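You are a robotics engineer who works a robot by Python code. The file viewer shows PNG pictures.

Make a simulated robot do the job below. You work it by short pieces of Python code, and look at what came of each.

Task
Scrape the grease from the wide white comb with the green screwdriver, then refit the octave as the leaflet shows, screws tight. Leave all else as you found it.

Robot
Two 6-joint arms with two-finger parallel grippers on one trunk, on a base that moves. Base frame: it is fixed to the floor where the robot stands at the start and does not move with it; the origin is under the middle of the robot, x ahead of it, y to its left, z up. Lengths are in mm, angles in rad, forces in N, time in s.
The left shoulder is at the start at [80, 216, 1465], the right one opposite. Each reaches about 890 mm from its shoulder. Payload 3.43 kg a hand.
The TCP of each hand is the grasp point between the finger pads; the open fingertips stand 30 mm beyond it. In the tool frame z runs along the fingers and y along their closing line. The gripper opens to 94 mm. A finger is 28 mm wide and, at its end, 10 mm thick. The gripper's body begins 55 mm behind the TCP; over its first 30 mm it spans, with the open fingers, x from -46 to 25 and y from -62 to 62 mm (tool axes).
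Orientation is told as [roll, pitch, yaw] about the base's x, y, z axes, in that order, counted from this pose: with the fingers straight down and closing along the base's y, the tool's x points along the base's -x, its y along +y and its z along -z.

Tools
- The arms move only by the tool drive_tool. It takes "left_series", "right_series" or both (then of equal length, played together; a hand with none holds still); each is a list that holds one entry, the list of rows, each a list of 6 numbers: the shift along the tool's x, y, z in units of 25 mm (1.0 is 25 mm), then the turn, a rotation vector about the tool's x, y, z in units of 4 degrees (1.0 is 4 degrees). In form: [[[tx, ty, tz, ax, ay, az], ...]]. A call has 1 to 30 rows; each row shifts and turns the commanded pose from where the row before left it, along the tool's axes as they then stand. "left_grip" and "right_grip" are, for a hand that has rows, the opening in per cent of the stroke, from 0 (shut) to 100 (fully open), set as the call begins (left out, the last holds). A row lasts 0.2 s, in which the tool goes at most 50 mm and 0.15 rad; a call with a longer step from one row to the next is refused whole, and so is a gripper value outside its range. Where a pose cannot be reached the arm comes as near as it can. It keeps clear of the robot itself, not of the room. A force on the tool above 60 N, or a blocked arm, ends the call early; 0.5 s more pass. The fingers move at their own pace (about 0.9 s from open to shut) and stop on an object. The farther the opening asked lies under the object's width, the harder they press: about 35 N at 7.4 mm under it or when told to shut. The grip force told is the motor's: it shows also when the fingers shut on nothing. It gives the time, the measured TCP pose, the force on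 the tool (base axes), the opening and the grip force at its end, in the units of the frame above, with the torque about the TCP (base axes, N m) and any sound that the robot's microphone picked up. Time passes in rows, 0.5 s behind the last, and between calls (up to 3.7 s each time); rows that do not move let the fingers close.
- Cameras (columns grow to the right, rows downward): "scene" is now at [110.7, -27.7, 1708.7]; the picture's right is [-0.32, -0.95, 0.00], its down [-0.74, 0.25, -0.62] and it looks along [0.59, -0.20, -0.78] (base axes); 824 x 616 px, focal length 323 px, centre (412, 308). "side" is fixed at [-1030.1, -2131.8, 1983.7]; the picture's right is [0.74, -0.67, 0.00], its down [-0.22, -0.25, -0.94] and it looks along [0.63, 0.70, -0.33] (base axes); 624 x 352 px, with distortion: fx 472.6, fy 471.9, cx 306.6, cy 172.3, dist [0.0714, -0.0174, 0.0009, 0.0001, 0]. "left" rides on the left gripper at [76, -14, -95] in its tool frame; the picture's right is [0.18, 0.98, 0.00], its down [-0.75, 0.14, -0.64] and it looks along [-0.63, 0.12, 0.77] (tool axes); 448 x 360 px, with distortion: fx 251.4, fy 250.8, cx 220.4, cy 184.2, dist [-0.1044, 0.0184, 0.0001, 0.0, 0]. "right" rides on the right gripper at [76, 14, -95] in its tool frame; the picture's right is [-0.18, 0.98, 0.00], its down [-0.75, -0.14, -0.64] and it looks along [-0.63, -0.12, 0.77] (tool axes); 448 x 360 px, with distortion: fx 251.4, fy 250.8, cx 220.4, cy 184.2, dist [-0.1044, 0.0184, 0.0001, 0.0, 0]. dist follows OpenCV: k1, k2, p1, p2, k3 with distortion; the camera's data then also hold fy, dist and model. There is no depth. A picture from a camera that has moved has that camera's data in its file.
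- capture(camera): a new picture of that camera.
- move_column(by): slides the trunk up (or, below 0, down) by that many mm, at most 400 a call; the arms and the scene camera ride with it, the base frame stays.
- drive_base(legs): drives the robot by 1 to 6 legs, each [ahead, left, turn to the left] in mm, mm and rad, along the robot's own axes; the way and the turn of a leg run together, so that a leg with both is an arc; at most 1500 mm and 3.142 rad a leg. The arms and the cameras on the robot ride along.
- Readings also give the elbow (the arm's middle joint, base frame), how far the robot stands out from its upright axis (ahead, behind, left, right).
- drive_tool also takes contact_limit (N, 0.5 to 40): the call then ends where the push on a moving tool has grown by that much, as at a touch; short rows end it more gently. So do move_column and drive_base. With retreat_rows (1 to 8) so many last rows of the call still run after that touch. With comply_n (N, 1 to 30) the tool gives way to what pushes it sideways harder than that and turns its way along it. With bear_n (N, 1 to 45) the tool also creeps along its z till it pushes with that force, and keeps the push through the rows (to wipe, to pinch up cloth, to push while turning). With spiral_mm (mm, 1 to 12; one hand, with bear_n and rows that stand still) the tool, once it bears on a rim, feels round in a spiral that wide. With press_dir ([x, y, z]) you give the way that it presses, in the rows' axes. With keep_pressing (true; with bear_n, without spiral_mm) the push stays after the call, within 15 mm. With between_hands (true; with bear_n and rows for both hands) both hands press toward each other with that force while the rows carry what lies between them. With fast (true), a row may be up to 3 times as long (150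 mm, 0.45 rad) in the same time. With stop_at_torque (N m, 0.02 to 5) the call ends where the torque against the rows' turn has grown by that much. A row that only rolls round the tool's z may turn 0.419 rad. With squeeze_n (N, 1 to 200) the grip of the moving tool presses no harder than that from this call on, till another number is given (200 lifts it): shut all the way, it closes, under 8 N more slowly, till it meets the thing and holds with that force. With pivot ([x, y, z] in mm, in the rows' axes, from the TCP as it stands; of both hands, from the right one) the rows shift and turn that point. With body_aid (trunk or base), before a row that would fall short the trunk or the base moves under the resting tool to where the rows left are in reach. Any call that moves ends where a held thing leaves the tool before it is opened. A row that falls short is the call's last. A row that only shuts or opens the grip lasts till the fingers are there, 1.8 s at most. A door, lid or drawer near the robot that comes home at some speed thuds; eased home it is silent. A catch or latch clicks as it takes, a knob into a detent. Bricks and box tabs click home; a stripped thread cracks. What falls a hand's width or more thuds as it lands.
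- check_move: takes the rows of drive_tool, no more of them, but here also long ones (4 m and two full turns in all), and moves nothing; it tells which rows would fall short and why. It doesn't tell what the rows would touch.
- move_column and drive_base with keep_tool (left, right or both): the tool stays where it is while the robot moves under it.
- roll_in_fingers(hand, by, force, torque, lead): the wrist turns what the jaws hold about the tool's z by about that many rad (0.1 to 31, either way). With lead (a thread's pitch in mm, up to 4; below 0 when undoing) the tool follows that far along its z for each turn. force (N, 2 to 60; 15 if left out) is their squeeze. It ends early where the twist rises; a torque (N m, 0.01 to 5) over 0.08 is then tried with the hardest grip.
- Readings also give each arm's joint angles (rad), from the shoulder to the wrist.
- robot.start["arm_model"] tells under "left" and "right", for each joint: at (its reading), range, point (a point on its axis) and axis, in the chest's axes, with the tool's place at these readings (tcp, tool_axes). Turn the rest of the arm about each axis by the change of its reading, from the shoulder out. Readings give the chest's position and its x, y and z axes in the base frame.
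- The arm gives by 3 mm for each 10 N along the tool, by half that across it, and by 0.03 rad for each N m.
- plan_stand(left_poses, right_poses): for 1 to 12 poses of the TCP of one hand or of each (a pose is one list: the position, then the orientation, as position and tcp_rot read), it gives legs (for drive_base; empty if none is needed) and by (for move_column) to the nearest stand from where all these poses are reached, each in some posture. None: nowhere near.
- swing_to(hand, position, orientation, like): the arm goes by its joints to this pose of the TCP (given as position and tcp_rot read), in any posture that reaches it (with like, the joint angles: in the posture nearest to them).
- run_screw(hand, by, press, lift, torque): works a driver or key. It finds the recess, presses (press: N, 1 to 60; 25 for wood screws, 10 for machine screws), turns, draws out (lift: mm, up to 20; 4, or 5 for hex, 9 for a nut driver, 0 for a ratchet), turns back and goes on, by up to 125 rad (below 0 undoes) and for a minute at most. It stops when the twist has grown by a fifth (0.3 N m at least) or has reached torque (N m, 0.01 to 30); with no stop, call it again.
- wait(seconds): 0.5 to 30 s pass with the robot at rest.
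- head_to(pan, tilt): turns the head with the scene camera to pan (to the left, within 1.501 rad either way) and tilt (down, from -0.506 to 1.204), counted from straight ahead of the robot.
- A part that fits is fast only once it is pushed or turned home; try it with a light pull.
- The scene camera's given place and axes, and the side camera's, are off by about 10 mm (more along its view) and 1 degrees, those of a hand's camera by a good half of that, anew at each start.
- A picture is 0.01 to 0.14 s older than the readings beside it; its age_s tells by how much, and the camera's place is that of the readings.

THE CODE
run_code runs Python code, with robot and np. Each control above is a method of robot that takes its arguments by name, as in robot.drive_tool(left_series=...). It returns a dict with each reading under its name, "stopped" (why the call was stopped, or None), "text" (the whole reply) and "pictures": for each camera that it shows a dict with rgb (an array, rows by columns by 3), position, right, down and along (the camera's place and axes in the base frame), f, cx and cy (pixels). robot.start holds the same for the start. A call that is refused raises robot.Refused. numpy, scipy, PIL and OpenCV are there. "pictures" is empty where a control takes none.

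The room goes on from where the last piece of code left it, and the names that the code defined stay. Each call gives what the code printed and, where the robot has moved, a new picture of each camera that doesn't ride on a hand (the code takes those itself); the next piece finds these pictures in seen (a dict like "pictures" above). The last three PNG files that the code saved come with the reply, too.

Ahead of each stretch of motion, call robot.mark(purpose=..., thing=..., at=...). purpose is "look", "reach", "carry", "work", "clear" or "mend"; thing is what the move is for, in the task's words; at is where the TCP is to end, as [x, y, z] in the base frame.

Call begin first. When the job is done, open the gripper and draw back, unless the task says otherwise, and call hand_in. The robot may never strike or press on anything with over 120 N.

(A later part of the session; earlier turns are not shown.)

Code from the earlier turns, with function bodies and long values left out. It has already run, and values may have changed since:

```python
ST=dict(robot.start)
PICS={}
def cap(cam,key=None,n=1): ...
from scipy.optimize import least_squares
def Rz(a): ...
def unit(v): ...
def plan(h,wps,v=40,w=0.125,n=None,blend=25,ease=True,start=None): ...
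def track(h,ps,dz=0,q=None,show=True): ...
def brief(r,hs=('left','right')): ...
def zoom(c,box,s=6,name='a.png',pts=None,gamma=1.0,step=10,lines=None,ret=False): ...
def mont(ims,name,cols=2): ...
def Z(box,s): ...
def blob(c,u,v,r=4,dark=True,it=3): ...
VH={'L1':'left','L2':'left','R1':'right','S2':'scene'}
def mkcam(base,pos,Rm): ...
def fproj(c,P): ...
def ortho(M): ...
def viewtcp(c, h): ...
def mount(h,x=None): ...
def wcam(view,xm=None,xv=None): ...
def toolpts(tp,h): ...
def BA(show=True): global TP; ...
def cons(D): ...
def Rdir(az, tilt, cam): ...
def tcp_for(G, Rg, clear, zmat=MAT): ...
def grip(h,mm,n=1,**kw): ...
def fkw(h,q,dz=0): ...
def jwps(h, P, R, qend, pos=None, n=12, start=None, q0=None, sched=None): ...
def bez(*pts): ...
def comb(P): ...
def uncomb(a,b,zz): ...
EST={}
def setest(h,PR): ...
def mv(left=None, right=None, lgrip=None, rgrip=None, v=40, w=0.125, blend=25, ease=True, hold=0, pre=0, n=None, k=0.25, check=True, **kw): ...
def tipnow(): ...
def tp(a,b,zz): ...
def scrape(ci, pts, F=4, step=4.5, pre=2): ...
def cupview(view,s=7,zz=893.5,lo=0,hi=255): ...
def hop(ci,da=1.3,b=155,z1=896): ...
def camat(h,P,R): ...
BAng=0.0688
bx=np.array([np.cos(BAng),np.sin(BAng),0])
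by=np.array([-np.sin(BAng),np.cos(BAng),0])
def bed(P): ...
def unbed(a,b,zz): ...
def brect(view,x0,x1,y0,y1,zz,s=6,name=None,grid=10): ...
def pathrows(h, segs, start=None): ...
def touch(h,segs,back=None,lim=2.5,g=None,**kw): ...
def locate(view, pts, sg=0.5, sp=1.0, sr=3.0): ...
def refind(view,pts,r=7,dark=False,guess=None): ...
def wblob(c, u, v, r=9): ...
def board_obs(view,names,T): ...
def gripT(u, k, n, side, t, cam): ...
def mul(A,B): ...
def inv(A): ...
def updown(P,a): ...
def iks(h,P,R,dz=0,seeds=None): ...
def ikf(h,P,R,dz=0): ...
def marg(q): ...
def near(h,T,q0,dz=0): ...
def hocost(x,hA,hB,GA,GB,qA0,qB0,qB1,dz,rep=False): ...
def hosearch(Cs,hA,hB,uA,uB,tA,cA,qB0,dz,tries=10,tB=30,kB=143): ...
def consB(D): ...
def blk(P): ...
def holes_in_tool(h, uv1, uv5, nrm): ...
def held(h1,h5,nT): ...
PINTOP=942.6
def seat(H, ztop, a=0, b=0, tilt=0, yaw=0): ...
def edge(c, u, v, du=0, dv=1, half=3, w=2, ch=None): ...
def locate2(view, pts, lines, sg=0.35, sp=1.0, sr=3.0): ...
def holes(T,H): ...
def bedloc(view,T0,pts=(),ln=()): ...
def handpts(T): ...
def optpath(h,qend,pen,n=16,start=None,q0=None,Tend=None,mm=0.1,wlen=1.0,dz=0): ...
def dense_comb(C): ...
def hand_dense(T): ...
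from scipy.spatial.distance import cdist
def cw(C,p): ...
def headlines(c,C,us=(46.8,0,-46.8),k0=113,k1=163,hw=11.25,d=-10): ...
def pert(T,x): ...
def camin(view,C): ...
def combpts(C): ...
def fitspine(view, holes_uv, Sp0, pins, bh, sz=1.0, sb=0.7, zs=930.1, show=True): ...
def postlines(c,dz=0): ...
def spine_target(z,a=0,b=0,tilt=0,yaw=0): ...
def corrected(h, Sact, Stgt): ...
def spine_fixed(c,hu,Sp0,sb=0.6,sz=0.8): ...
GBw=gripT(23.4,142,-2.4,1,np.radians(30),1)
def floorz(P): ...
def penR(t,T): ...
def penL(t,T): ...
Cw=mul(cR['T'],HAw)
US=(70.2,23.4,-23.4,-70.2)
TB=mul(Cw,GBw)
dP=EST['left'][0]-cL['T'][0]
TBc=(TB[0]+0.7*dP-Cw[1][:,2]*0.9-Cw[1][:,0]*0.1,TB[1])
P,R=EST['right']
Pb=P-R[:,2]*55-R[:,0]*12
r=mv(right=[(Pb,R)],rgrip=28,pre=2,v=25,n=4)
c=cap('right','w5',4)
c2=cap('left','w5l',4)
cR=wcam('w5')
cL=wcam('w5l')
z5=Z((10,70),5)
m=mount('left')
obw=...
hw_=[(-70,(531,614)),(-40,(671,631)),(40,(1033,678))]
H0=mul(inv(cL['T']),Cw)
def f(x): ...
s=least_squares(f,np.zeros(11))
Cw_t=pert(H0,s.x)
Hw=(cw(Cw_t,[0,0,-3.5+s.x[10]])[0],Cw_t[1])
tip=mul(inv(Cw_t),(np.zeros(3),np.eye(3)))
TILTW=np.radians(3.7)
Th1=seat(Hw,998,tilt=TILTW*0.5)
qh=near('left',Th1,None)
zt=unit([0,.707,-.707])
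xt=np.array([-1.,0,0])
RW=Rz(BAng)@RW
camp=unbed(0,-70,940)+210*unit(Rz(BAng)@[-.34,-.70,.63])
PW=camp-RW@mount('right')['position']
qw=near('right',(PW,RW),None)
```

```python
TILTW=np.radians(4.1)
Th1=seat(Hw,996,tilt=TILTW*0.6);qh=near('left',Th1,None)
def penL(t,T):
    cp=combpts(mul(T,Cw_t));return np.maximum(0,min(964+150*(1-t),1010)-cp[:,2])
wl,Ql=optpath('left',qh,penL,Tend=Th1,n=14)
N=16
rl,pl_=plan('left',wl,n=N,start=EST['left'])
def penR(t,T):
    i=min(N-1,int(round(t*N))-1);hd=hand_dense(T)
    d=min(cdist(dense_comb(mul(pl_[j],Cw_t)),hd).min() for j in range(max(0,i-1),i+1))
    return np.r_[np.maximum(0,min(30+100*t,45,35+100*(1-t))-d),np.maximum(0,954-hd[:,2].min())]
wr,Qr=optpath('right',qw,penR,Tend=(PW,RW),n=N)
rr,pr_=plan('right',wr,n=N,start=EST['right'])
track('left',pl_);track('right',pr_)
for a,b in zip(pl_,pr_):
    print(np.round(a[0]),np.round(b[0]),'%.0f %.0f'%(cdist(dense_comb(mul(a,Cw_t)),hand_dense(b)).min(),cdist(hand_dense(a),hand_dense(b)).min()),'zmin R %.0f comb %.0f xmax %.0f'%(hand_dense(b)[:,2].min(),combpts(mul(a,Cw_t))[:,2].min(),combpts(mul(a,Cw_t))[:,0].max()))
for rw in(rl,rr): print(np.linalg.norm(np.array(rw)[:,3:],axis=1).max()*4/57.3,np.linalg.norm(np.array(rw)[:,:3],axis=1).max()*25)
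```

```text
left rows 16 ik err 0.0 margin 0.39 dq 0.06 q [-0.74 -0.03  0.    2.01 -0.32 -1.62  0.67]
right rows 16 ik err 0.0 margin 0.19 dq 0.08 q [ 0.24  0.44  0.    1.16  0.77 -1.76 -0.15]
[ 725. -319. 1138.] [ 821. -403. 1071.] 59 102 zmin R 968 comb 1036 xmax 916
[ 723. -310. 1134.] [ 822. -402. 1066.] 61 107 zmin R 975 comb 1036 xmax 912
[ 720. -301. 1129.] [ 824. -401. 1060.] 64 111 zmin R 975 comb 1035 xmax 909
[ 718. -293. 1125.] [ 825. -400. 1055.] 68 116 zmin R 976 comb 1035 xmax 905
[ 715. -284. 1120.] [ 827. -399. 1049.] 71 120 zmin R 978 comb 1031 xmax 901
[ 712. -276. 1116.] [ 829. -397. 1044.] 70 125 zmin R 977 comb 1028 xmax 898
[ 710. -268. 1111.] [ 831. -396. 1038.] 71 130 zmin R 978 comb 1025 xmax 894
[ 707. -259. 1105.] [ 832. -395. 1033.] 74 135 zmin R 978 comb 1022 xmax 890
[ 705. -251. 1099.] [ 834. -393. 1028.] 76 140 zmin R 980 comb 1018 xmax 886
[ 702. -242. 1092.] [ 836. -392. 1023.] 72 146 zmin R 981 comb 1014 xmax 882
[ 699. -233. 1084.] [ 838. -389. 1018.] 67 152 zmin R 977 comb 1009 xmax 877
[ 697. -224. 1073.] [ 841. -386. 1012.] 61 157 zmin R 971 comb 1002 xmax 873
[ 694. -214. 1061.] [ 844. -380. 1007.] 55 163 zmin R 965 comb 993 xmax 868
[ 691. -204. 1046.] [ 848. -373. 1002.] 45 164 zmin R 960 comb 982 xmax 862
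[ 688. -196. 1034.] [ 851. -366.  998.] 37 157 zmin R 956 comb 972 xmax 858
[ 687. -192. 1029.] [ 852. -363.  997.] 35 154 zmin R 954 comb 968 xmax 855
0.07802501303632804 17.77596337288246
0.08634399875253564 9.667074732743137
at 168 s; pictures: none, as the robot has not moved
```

```python
robot.mark(purpose='carry',thing='wide white comb',at=[float(x) for x in Th1[0]])
r=mv(left=wl,right=wr,n=14,hold=1)
c=cap('right','w6',4);VH['w6']='right';c2=cap('left','w6l',4);VH['w6l']='left';cR=wcam('w6');cL=wcam('w6l')
Sp=mul(cL['T'],Hw);print('spine by reading',[bed(p) for p in cw(Sp,[[70,0,0],[0,0,0],[-70,0,0]])])
pts=np.r_[fproj(cR,cw(Sp,[[u,0,0] for u in(70,40,0,-40,-70)])),fproj(cR,[unbed(0,b,934.2) for b in(70,40,0,-40,-70)]),fproj(cR,[unbed(0,b,PINTOP) for b in(70,-70)])]
zoom(c,(210,20,410,130),9,'a.png',pts=pts,gamma=1.3)
zoom(c2,(10,0,370,200),5,'b.png',gamma=1.0)
```

```text
left P [686.2, -191.9, 1028.5] rot [0.005, -0.477, 0.062] F [-0.4, 1.1, 0.8] M [0.03, 0.05, -0.04] gap 21.9 grip 35.1 q [-0.74, -0.03, 0.0, 2.011, -0.318, -1.614, 0.665]
right P [852.8, -362.0, 997.2] rot [0.783, -0.001, 0.07] F [0.9, -0.4, 0.3] M [0.03, -0.02, -0.01] gap 28.3 grip 0.1 q [0.236, 0.447, 0.0, 1.152, 0.773, -1.758, -0.155]
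t 171.4 chest [270.0, -211.5, 1482.0] stopped None ["left joints allow a turn about the tool's z of: [3.665, -2.269]", "right joints allow a turn about the tool's z of: [3.142, -2.793]"]
 miss left [-0.5   0.41 -0.07] [ 0.05  0.02 -0.09]
 miss right [0.3  1.1  0.28] [-0.13 -0.07  0.07]
spine by reading [array([ -0.72,  69.61, 996.26]), array([ -0.99,  -0.39, 996.25]), array([ -1.26, -70.39, 996.25])]
at 171 s; pictures: scene, side, a.png, b.png
```

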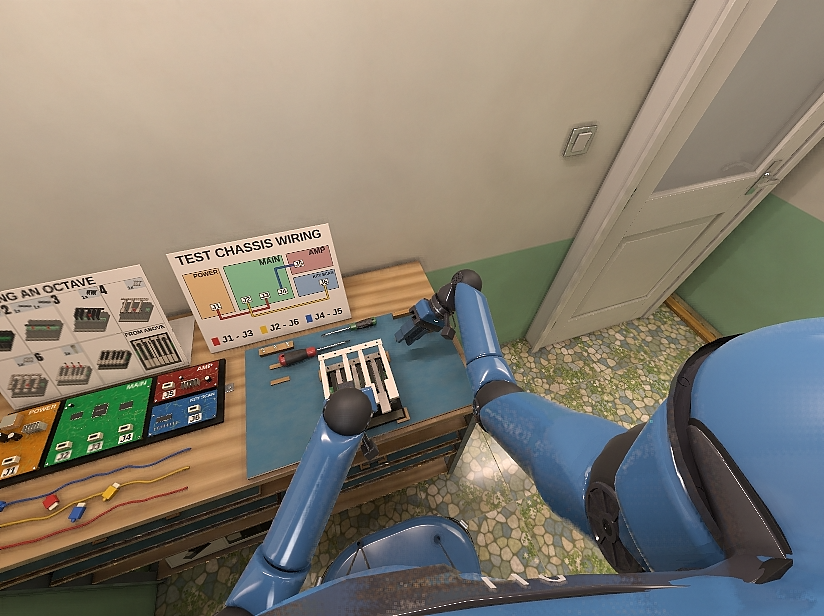

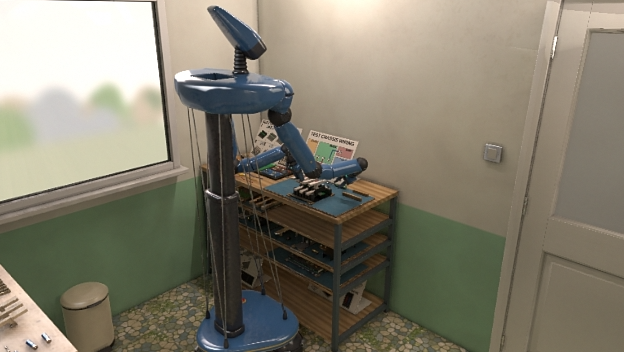

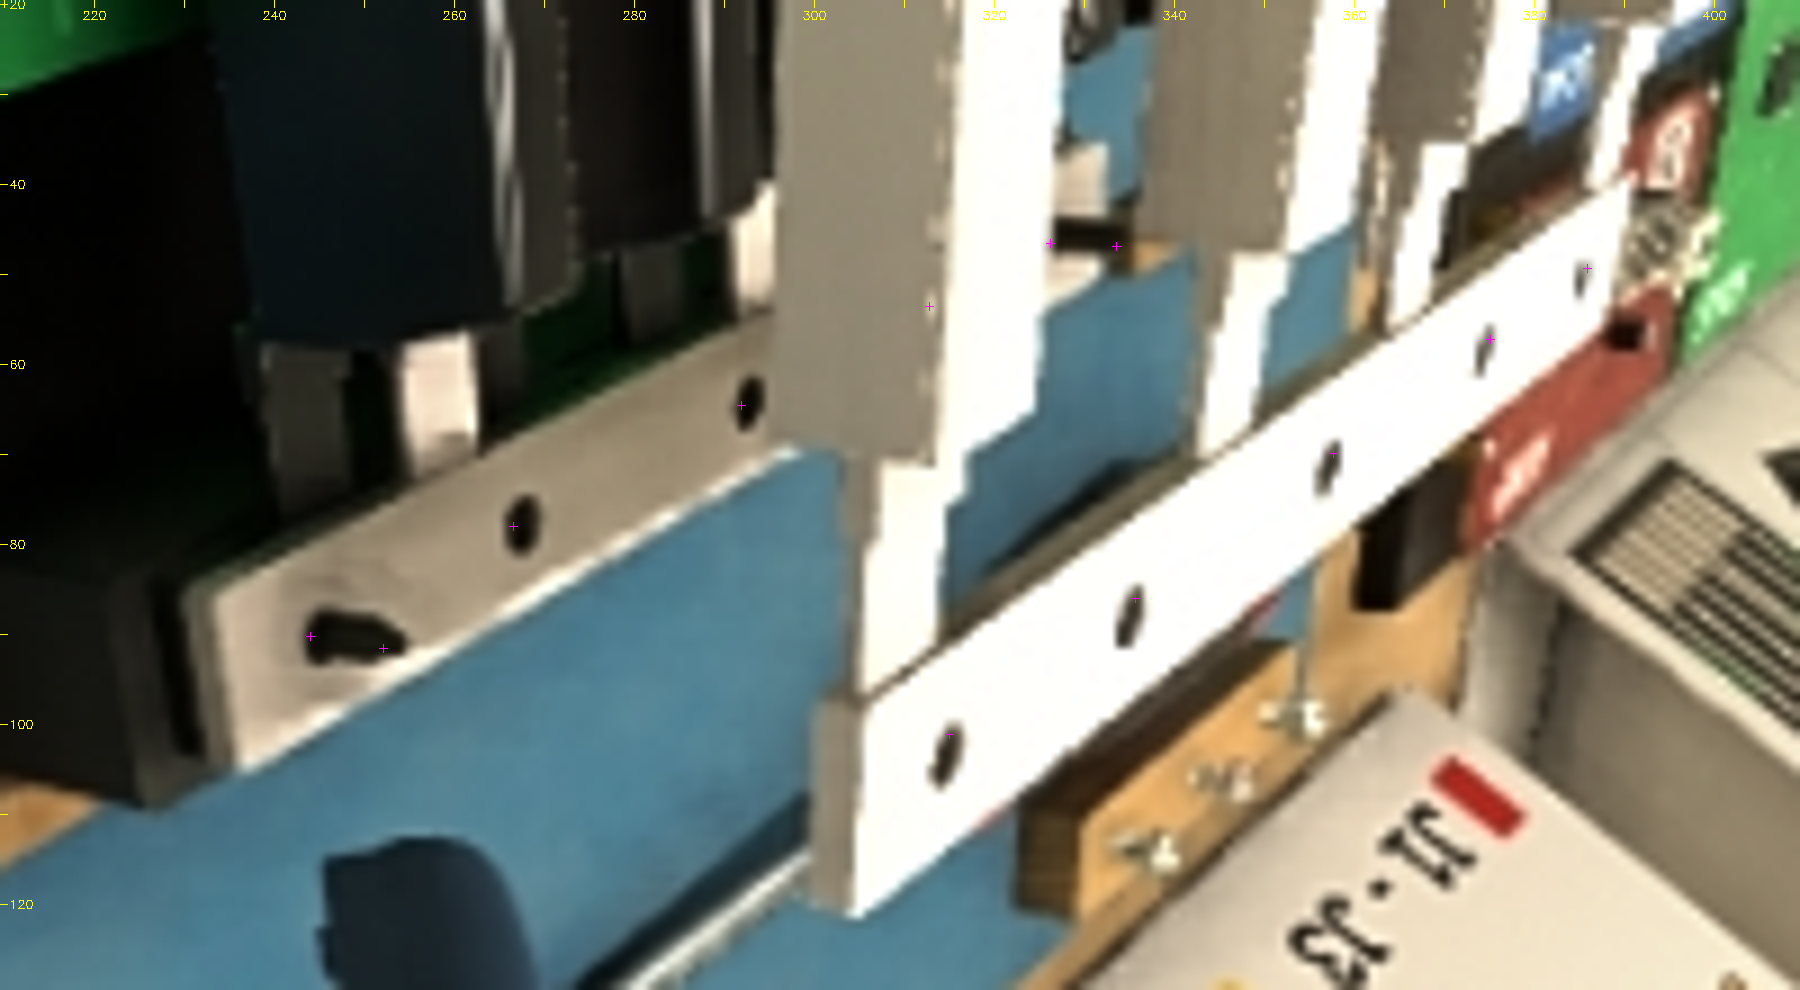

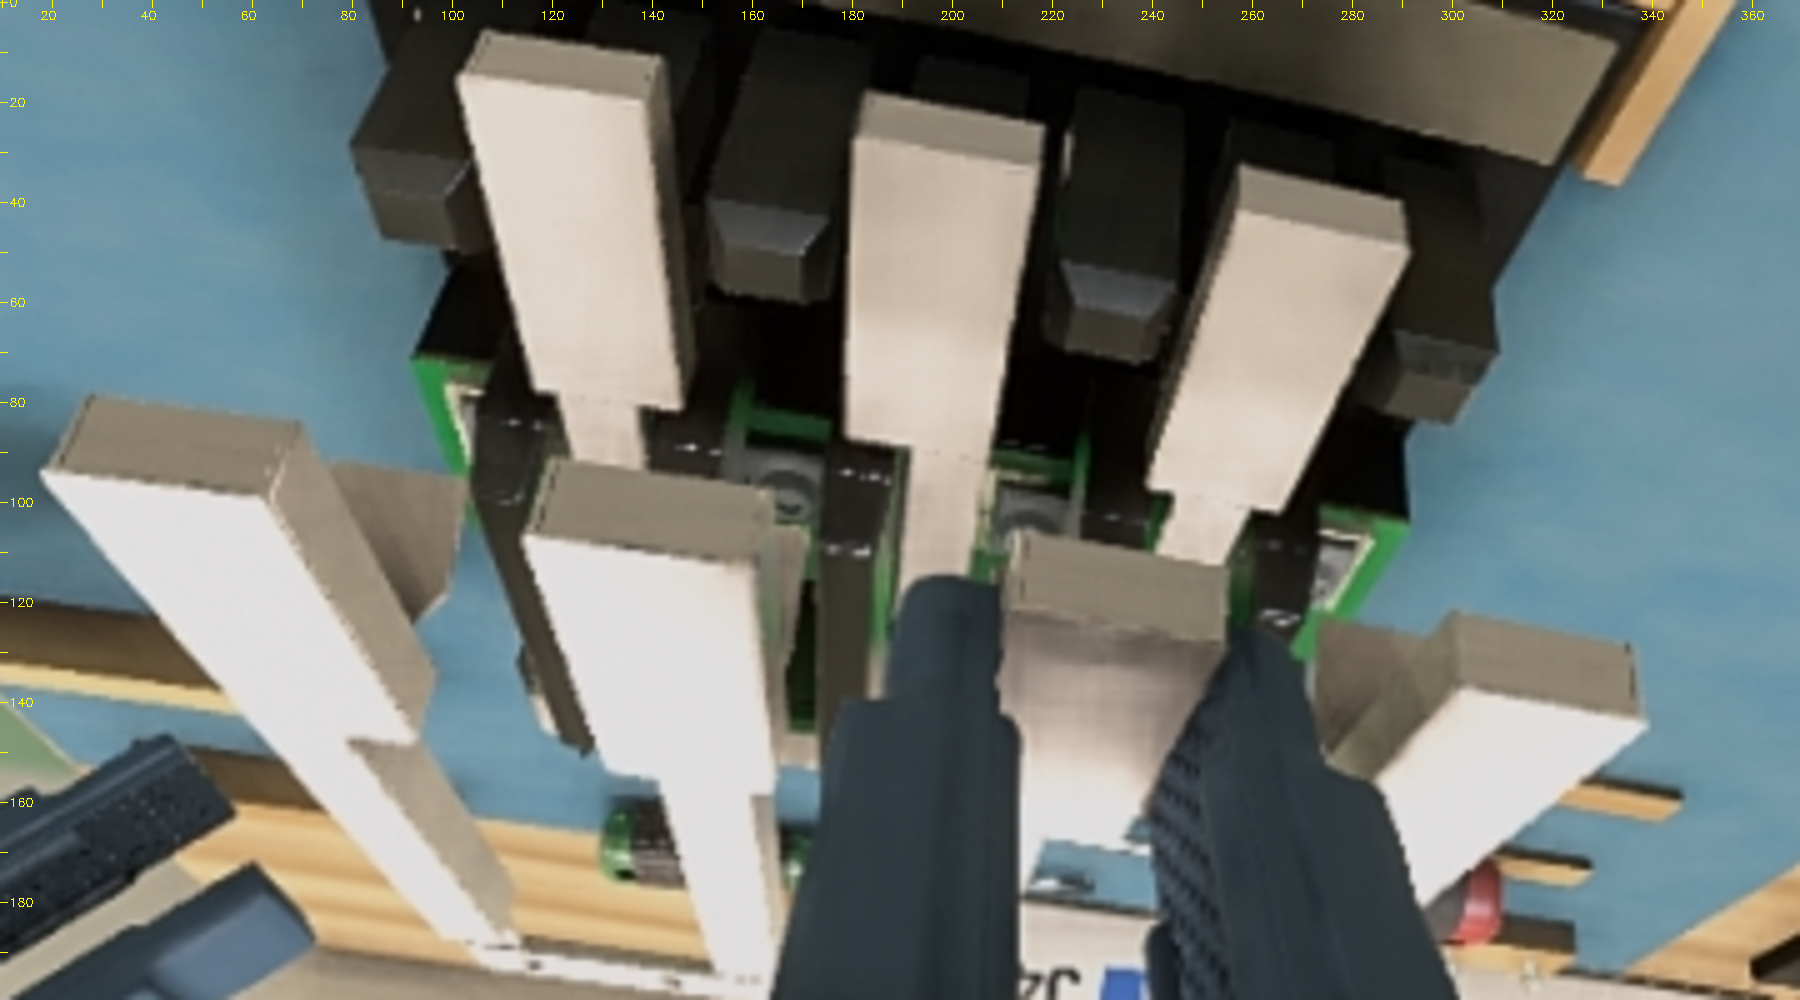

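```python
z9=Z((210,20),9)
hu=[(u,blob(PICS['w6'],*z9(*p),4)) for u,p in zip((-70,-40,0),[(947,755),(1130,617),(1328,467)])]+[(40,z9(1484,351)),(70,z9(1583,279))]
pins=[(unbed(0,-70,PINTOP),z9(397,642),np.array([.7,.3])),(unbed(0,70,PINTOP),z9(1127,237),np.array([.7,.3])),(unbed(0,-70,937),z9(345,635),np.array([3,.3])),(unbed(0,70,937),z9(1075,233),np.array([3,.3]))]
bh=[(-40,z9(522,525)),(0,z9(748,402)),(-70,z9(319,637))]
S1=fitspine('w6',hu,Sp,pins,bh,zs=934.2)
z5=Z((10,0),5)
ob6=[(-46.8,-1,1,1,(483,31)),(-46.8,1,1,1,(665,56)),(-46.8,-1,1,0,(457,73)),(-46.8,-1,0,0,(531,390)),(-46.8,1,0,0,(683,408)),(0,-1,1,1,(865,92)),(0,1,1,1,(1046,125)),(0,-1,1,0,(853,135)),(0,1,1,0,(1036,168)),(0,-1,0,0,(845,439)),(46.8,-1,1,1,(1241,163)),(46.8,1,1,1,(1404,201)),(46.8,1,1,0,(1411,248)),(46.8,-1,0,0,(1148,486)),(46.8,1,0,0,(1280,511))]
pl6=[(2,-1,(708,200)),(2,1,(831,215)),(4,-1,(1057,262)),(4,1,(1178,283)),(0,-1,(350,146)),(6,1,(1497,350))]
def f(x):
    c=wcam('w6l',None,x[:6]);S=spine_target(934.2+x[6],x[7],x[8],x[9]/1000,x[10]/1000)
    W=[[u+s_*10.95,163 if fr else 112.6,6.9-(9.85 if bo else 0)] for u,s_,fr,bo,uv in ob6]
    r=list((fproj(c,cw(S,W))-np.array([z5(*o[4]) for o in ob6])).ravel())
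    for i,s_,p in pl6: r+=list(fproj(c,unbed(-148.1,(i-3)*23.4+s_*7.85,936.9))[0]-z5(*p))
    return np.r_[np.array(r)/0.4,x[:3]/1.0,x[3:6]/4,x[6]/0.7,x[7:9]/0.4,x[9:]/5]
s=least_squares(f,np.zeros(11));print(s.x,np.round(s.fun*.4,1));x=s.x
SN=spine_target(934.2+x[6],x[7],x[8],x[9]/1000,x[10]/1000);print('narrow head F',bed(cw(SN,[0,140,6.9])[0]))
Sc=mul(wcam('w6l',None,x[:6])['T'],Hw);print('by left cam',[bed(p) for p in cw(Sc,[[70,0,0],[-70,0,0],[0,140,4]])]);print('by right',[bed(p) for p in cw(S1,[[70,0,0],[-70,0,0],[0,140,4]])])
```

```text
x [-0.23 -0.88 -0.35 -0.9   0.02 -5.33  2.24 -0.19 -1.01  0.85 -0.53  0.33 -0.13 -0.15] 
res [-0.7  0.3 -0.5 -0.2 -0.  -0.1  0.2  0.6 -0.2 -0.1  0.2 -0.3  0.1 -0.2 -0.3  0.1  0.4 -0.6 -0.   0.6  0.3  0.1 -0.2 -0.3] 
sd [0.5  0.66 0.44 2.86 3.52]
[array([  1.46,  69.41, 995.22]), array([  1.25,  -0.59, 995.25]), array([  1.03, -70.59, 995.28])]
[ 1.39  0.12 -1.13  2.03  0.78  0.74  0.82 -1.15 -0.32  1.81  2.43] [-0.1 -0.7 -0.4 -0.3  0.3  0.7  1.3  0.1 -0.2  0.7  0.5 -0.7 -0.4 -0.7  0.5  0.7  0.4  0.7  0.2 -0.4 -0.4 -0.2 -0.2 -0.4 -0.7  0.4 -0.5  0.3 -0.1
  0.1 -0.1 -0.5 -0.7  0.5  0.9 -0.4 -0.4 -0.1 -0.3 -0.1  0.5  0.4  0.6  0.  -0.5  0.2  0.1  0.1  0.5 -1.1 -0.3  0.1  0.2]
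narrow head F [-141.13   -0.66  942.17]
by left cam [array([  0.62,  69.81, 995.13]), array([  0.18, -70.19, 994.83]), array([-139.3 ,    0.23, 1005.07])]
by right [array([  1.46,  69.41, 995.22]), array([  1.03, -70.59, 995.28]), array([-138.45,   -0.16, 1005.25])]
at 171 s; pictures: none, as the robot has not moved
```

```python
cRfix=wcam('w6')
Sact=(S1[0]+by*0.3-bx*0.1,S1[1]);YW=0.002
Ta=corrected('left',Sact,spine_target(990,0.1,-0.15,tilt=TILTW*0.7,yaw=YW));Tb=corrected('left',Sact,spine_target(PINTOP+3.3+2.8,0.1,-0.15,tilt=TILTW,yaw=YW))
robot.mark(purpose='carry',thing='wide white comb onto the pins',at=[float(x) for x in Tb[0]])
r=touch('left',[(Ta[0],Ta[1],3),(Tb[0],Tb[1],4.5)],lim=3.0)
c=cap('right','w7',4);VH['w7']='right';c2=cap('left','w7l',4);VH['w7l']='left';cL=wcam('w7l')
Sp=mul(cL['T'],Hw);print('spine by reading',[bed(p) for p in cw(Sp,[[70,0,0],[0,0,0],[-70,0,0]])])
zoom(c,(210,20,370,120),10,'a.png',gamma=1.3)
zoom(c2,(10,40,370,220),5,'b.png',gamma=1.3)
```

```text
left P [687.1, -192.5, 986.1] rot [0.009, -0.443, 0.07] F [0.0, 0.6, 0.2] M [0.03, 0.06, 0.0] gap 21.9 grip 35.2 q [-0.731, -0.04, 0.0, 1.894, -0.298, -1.522, 0.703]
t 174.2 chest [270.1, -211.7, 1482.0] stopped None ["left joints allow a turn about the tool's z of: [3.665, -2.269]"]
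 miss [ 0.62  0.38 -0.36] [0.2  0.33 0.2 ]
spine by reading [array([ -1.23,  70.63, 948.08]), array([ -0.74,   0.63, 947.8 ]), array([ -0.24, -69.36, 947.52])]
at 174 s; pictures: scene, side, a.png, b.png
```

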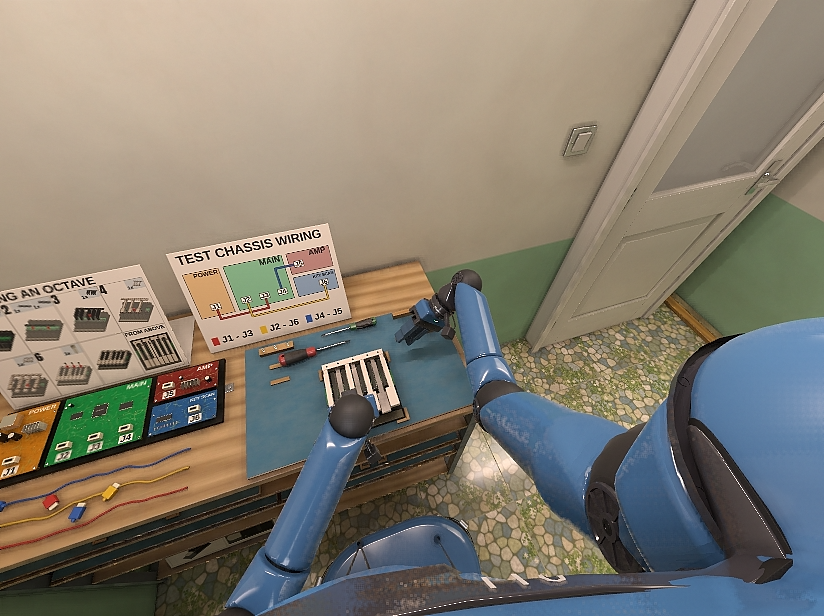

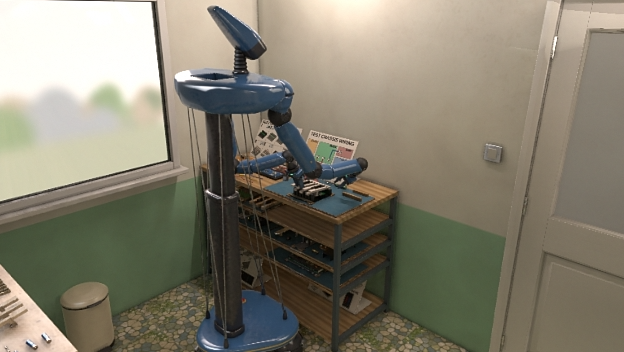

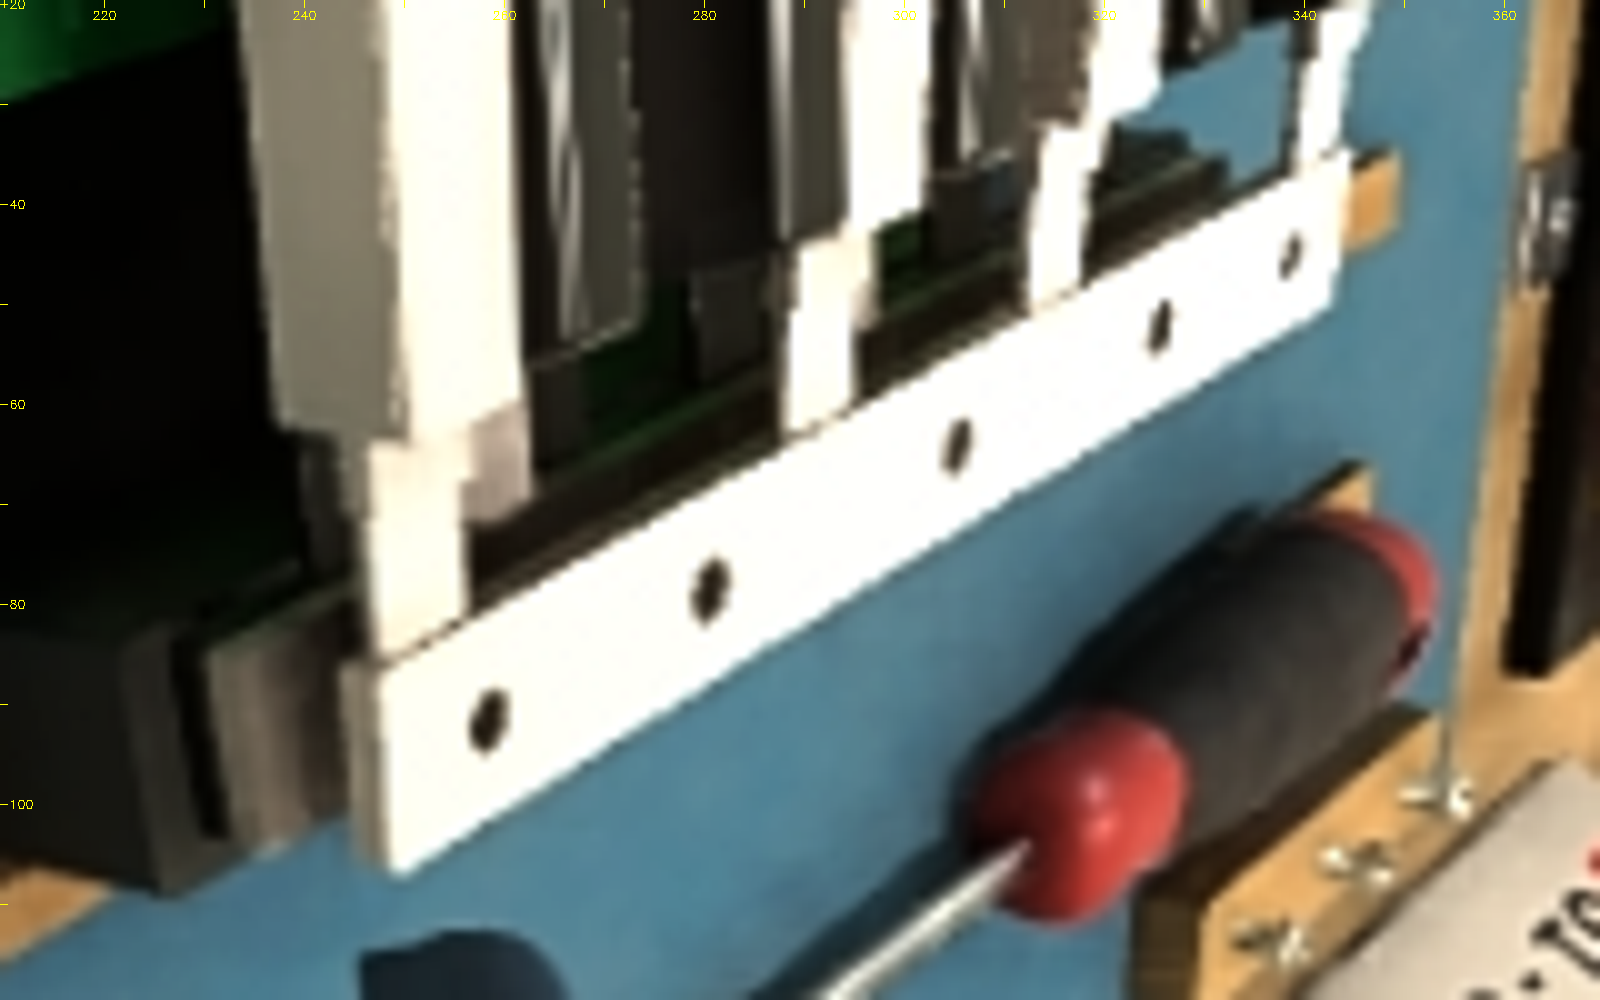

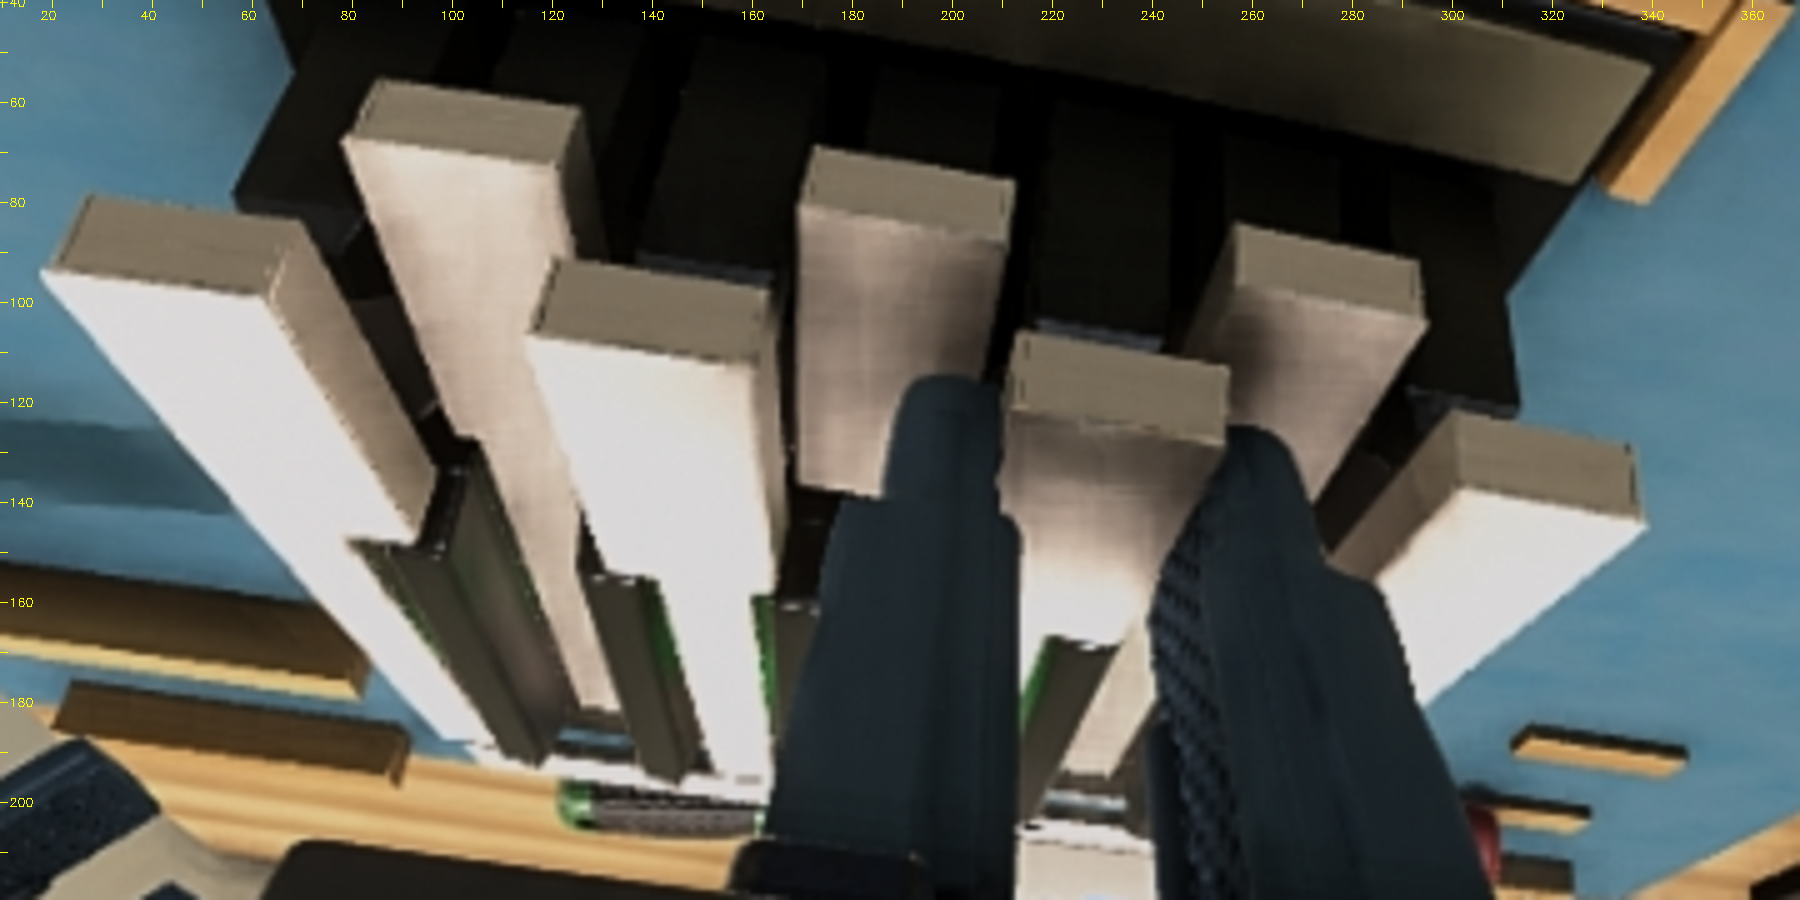

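```python
z10=Z((210,20),10)
hu=[(u,blob(PICS['w7'],*z10(*p),4)) for u,p in zip((-70,-40,0,40,70),[(489,720),(710,592),(957,446),(1160,327),(1291,254)])]
S2=spine_fixed(cRfix,hu,(Sp[0]+[0,0,-0.3]-by*0.4,Sp[1]))
z5=Z((10,40),5)
ob7=[(-46.8,-1,1,1,(379,79)),(-46.8,1,1,1,(582,107)),(-46.8,-1,1,0,(342,139)),(-46.8,-1,0,0,(453,437)),(0,-1,1,1,(815,144)),(0,1,1,1,(1016,181)),(0,-1,1,0,(797,204)),(0,1,1,0,(1010,243)),(0,-1,0,0,(798,484)),(46.8,-1,1,1,(1238,224)),(46.8,1,1,1,(1420,262)),(46.8,1,1,0,(1428,326))]
def f(x):
    c=wcam('w7l',None,x[:6])
    W=[[u+s_*10.95,163 if fr else 112.6,6.9-(9.85 if bo else 0)] for u,s_,fr,bo,uv in ob7]
    r=list((fproj(c,cw(SN,W))-np.array([z5(*o[4]) for o in ob7])).ravel())
    return np.r_[np.array(r)/0.4,x[:3]/1.5,x[3:6]/4]
s=least_squares(f,np.zeros(6));print(s.x,np.round(s.fun*.4,1))
Sc=mul(wcam('w7l',None,s.x)['T'],Hw);print('by left cam',[bed(p) for p in cw(Sc,[[70,0,0],[-70,0,0],[0,140,4]])])
```

```text
x [ 0.34  0.21 -0.29 -1.08 -5.24] res [-0.1  -0.05 -0.06 -0.02 -0.    0.08  0.11  0.27  0.1  -0.26]
[array([ -0.81,  70.44, 947.13]), array([  0.03, -69.56, 947.3 ]), array([-139.46,   -0.38,  964.77])]
[ 0.03  0.36 -0.96 -1.31  4.25  2.04] [-0.8 -0.7 -0.2 -0.2  0.3  0.1  0.7 -0.3 -0.   0.   0.1 -0.2  0.6  1.  -0.2  0.4  0.1  0.2 -0.2 -0.3  0.1 -0.2 -0.2 -0.1  0.   0.1 -0.3 -0.1  0.4
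  0.2]
by left cam [array([ -1.44,  71.26, 946.42]), array([ -0.16, -68.73, 945.99]), array([-140.01,   -0.06,  961.47])]
at 174 s; pictures: none, as the robot has not moved
```

```python
Sact=spine_target(947.0,-0.4,0.75,tilt=TILTW+0.004,yaw=0.0065)
Ta=corrected('left',Sact,spine_target(946.6,0.1,-0.15,tilt=TILTW+0.002,yaw=YW));Tb=corrected('left',Sact,spine_target(937.8,0.1,-0.15,tilt=TILTW+0.002,yaw=YW))
robot.mark(purpose='carry',thing='wide white comb onto the pins',at=[float(x) for x in Tb[0]])
r=touch('left',[(Ta[0],Ta[1],0.6),(Tb[0],Tb[1],1.4)],lim=2.5)
c=cap('right','w8',4);VH['w8']='right';c2=cap('left','w8l',4);VH['w8l']='left';cL=wcam('w8l')
Sp=mul(cL['T'],Hw);print('spine by reading',[bed(p) for p in cw(Sp,[[70,0,0],[0,0,0],[-70,0,0]])])
zoom(c,(210,20,370,120),10,'a.png',gamma=1.3)
zoom(c2,(10,40,370,220),5,'b.png',gamma=1.3)
```

```text
left P [686.7, -191.4, 976.7] rot [0.006, -0.451, 0.064] F [-0.2, 0.0, -0.5] M [0.0, 0.04, -0.01] gap 21.9 grip 35.2 q [-0.731, -0.047, 0.0, 1.873, -0.3, -1.485, 0.705]
t 176.2 chest [270.0, -211.7, 1482.0] stopped None ["left joints allow a turn about the tool's z of: [3.665, -2.269]"]
 miss [-0.47  1.55 -0.16] [ 0.07 -0.02  0.04]
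spine by reading [array([ -1.2 ,  69.87, 940.54]), array([ -1.29,  -0.13, 940.42]), array([ -1.37, -70.13, 940.3 ])]
at 176 s; pictures: scene, side, a.png, b.png
```

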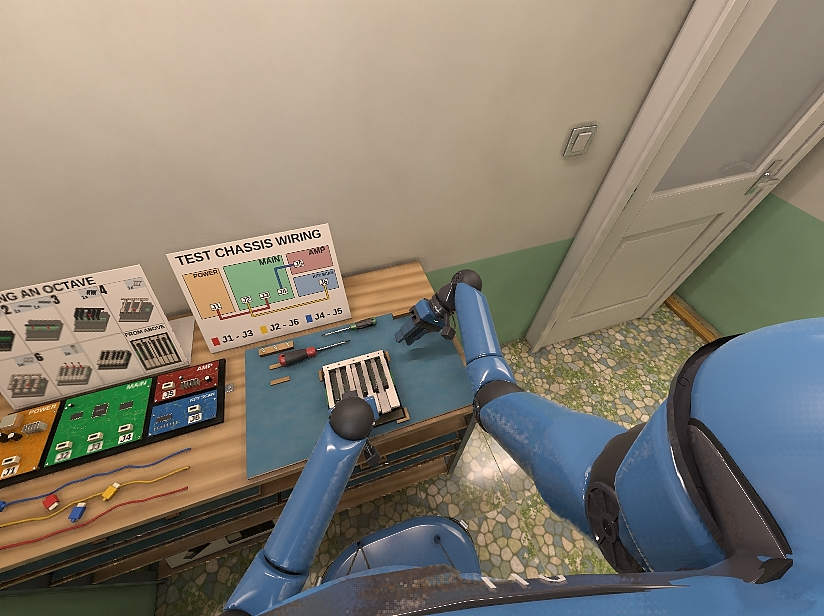

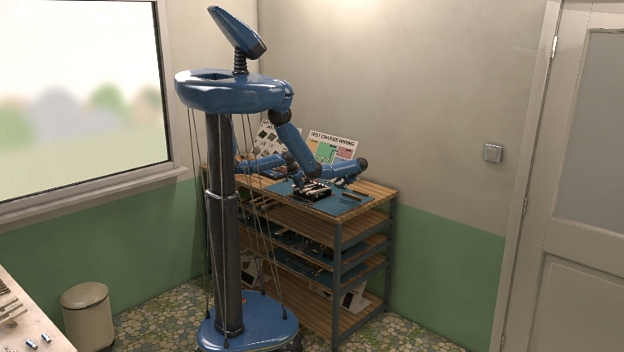

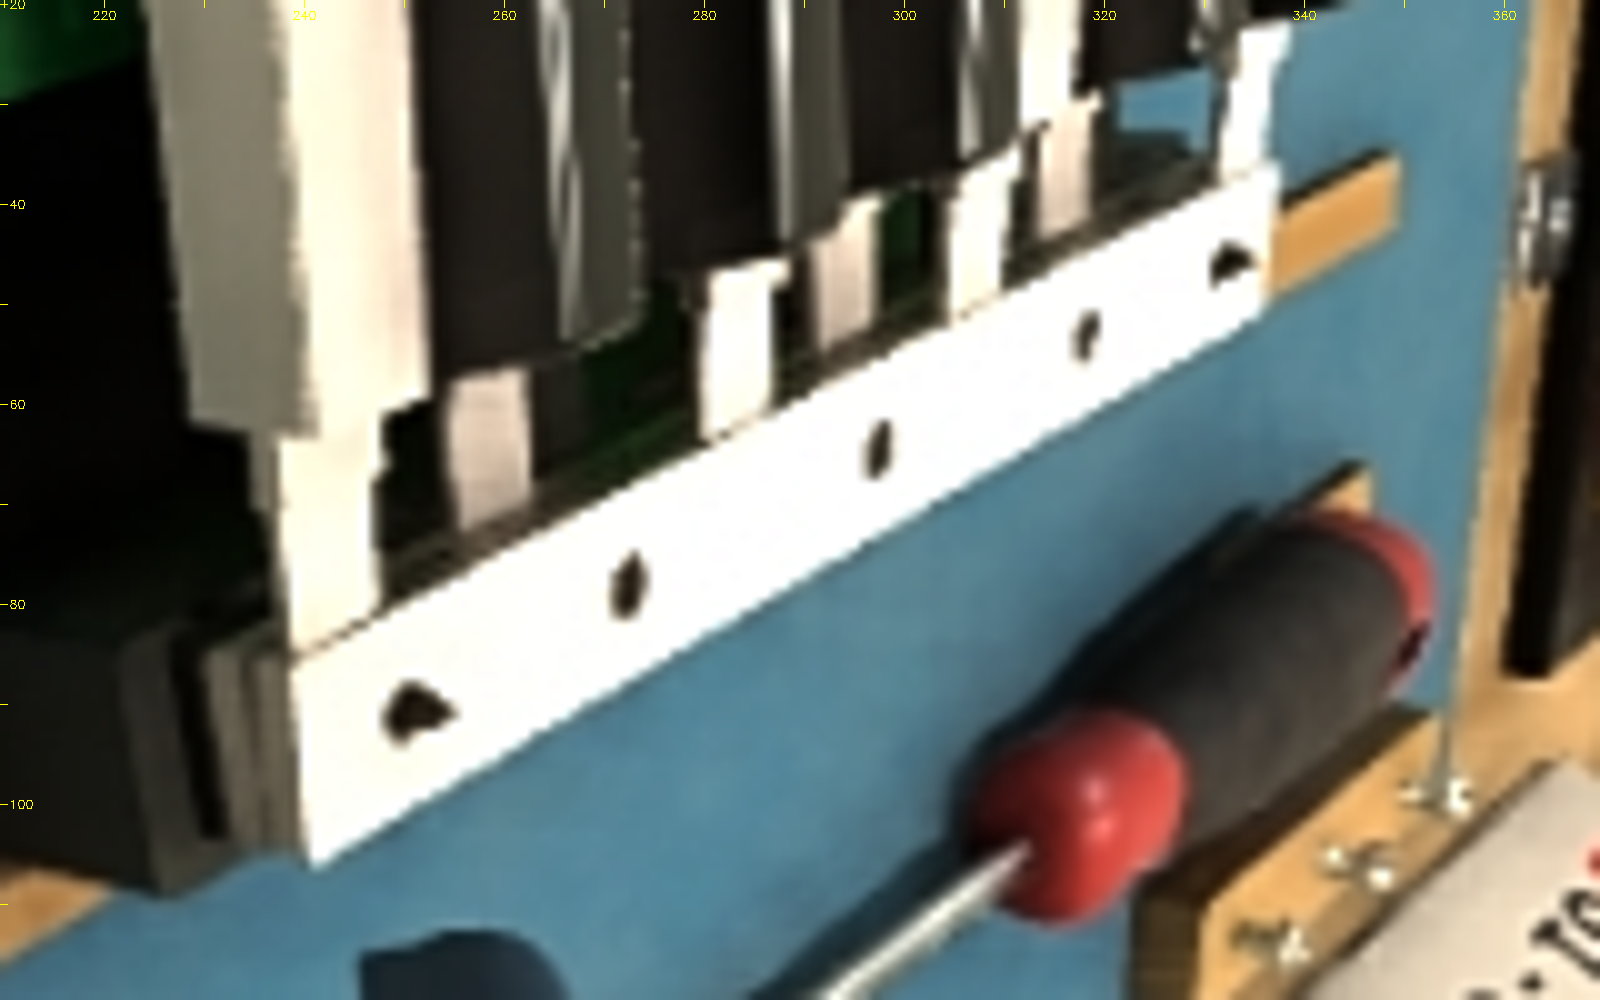

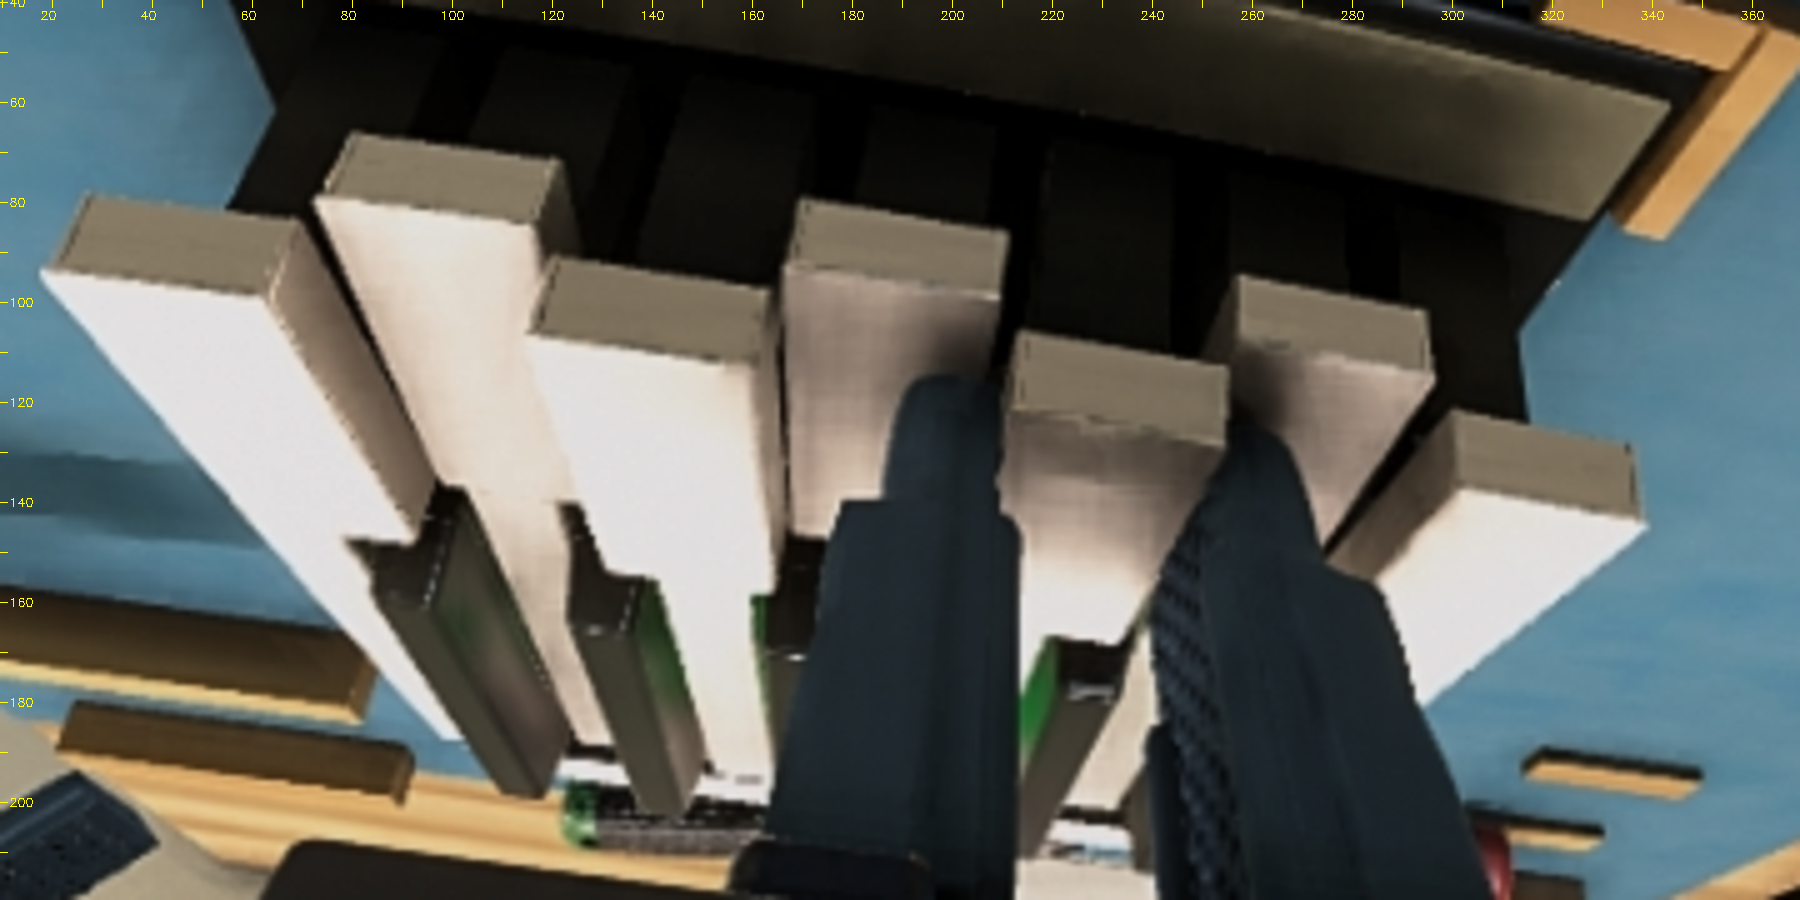

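```python
hu=[(u,blob(PICS['w8'],*z10(*p),4)) for u,p in zip((-40,0,40),[(629,586),(878,448),(1087,335)])]
S3=spine_fixed(cRfix,hu,spine_target(939,0,0,tilt=TILTW),sb=0.3,sz=3)
P,R=EST['left']
r=touch('left',[(P+[0,0,-2.6],R,0.9)],lim=2.0)
c=cap('right','w9',4);VH['w9']='right';c2=cap('left','w9l',4);VH['w9l']='left';cL=wcam('w9l')
zoom(c,(210,20,370,120),10,'a.png',gamma=1.3)
zoom(c2,(10,40,370,220),5,'b.png',gamma=1.3)
```

```text
x [ 0.28 -0.01  0.23  1.69  0.22] res [ 0.02  0.04 -0.01 -0.12 -0.01  0.08]
[array([  0.16,  69.99, 939.25]), array([  0.4 , -70.01, 939.22]), array([-138.87,   -0.24,  956.13])]
left P [686.7, -191.4, 976.2] rot [0.002, -0.45, 0.065] F [-0.3, 0.7, 0.7] M [0.0, 0.03, 0.04] gap 21.9 grip 34.9 q [-0.731, -0.049, 0.0, 1.871, -0.3, -1.484, 0.705]
t 177.2 chest [269.9, -211.6, 1482.0] stopped stopped in row 3 (left hand): the force on the tool changed by as much as was asked; the commanded pose now lies on the row's line, as far along as the tool got ["left joints allow a turn about the tool's z of: [3.665, -2.269]", "stopped in row 3 (left hand): the force on the tool changed by as much as was asked; the commanded pose now lies on the row's line, as far along as the tool got"]
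 miss [-0.35  1.17  1.98] [-0.14  0.02 -0.  ]
at 177 s; pictures: scene, side, a.png, b.png
```

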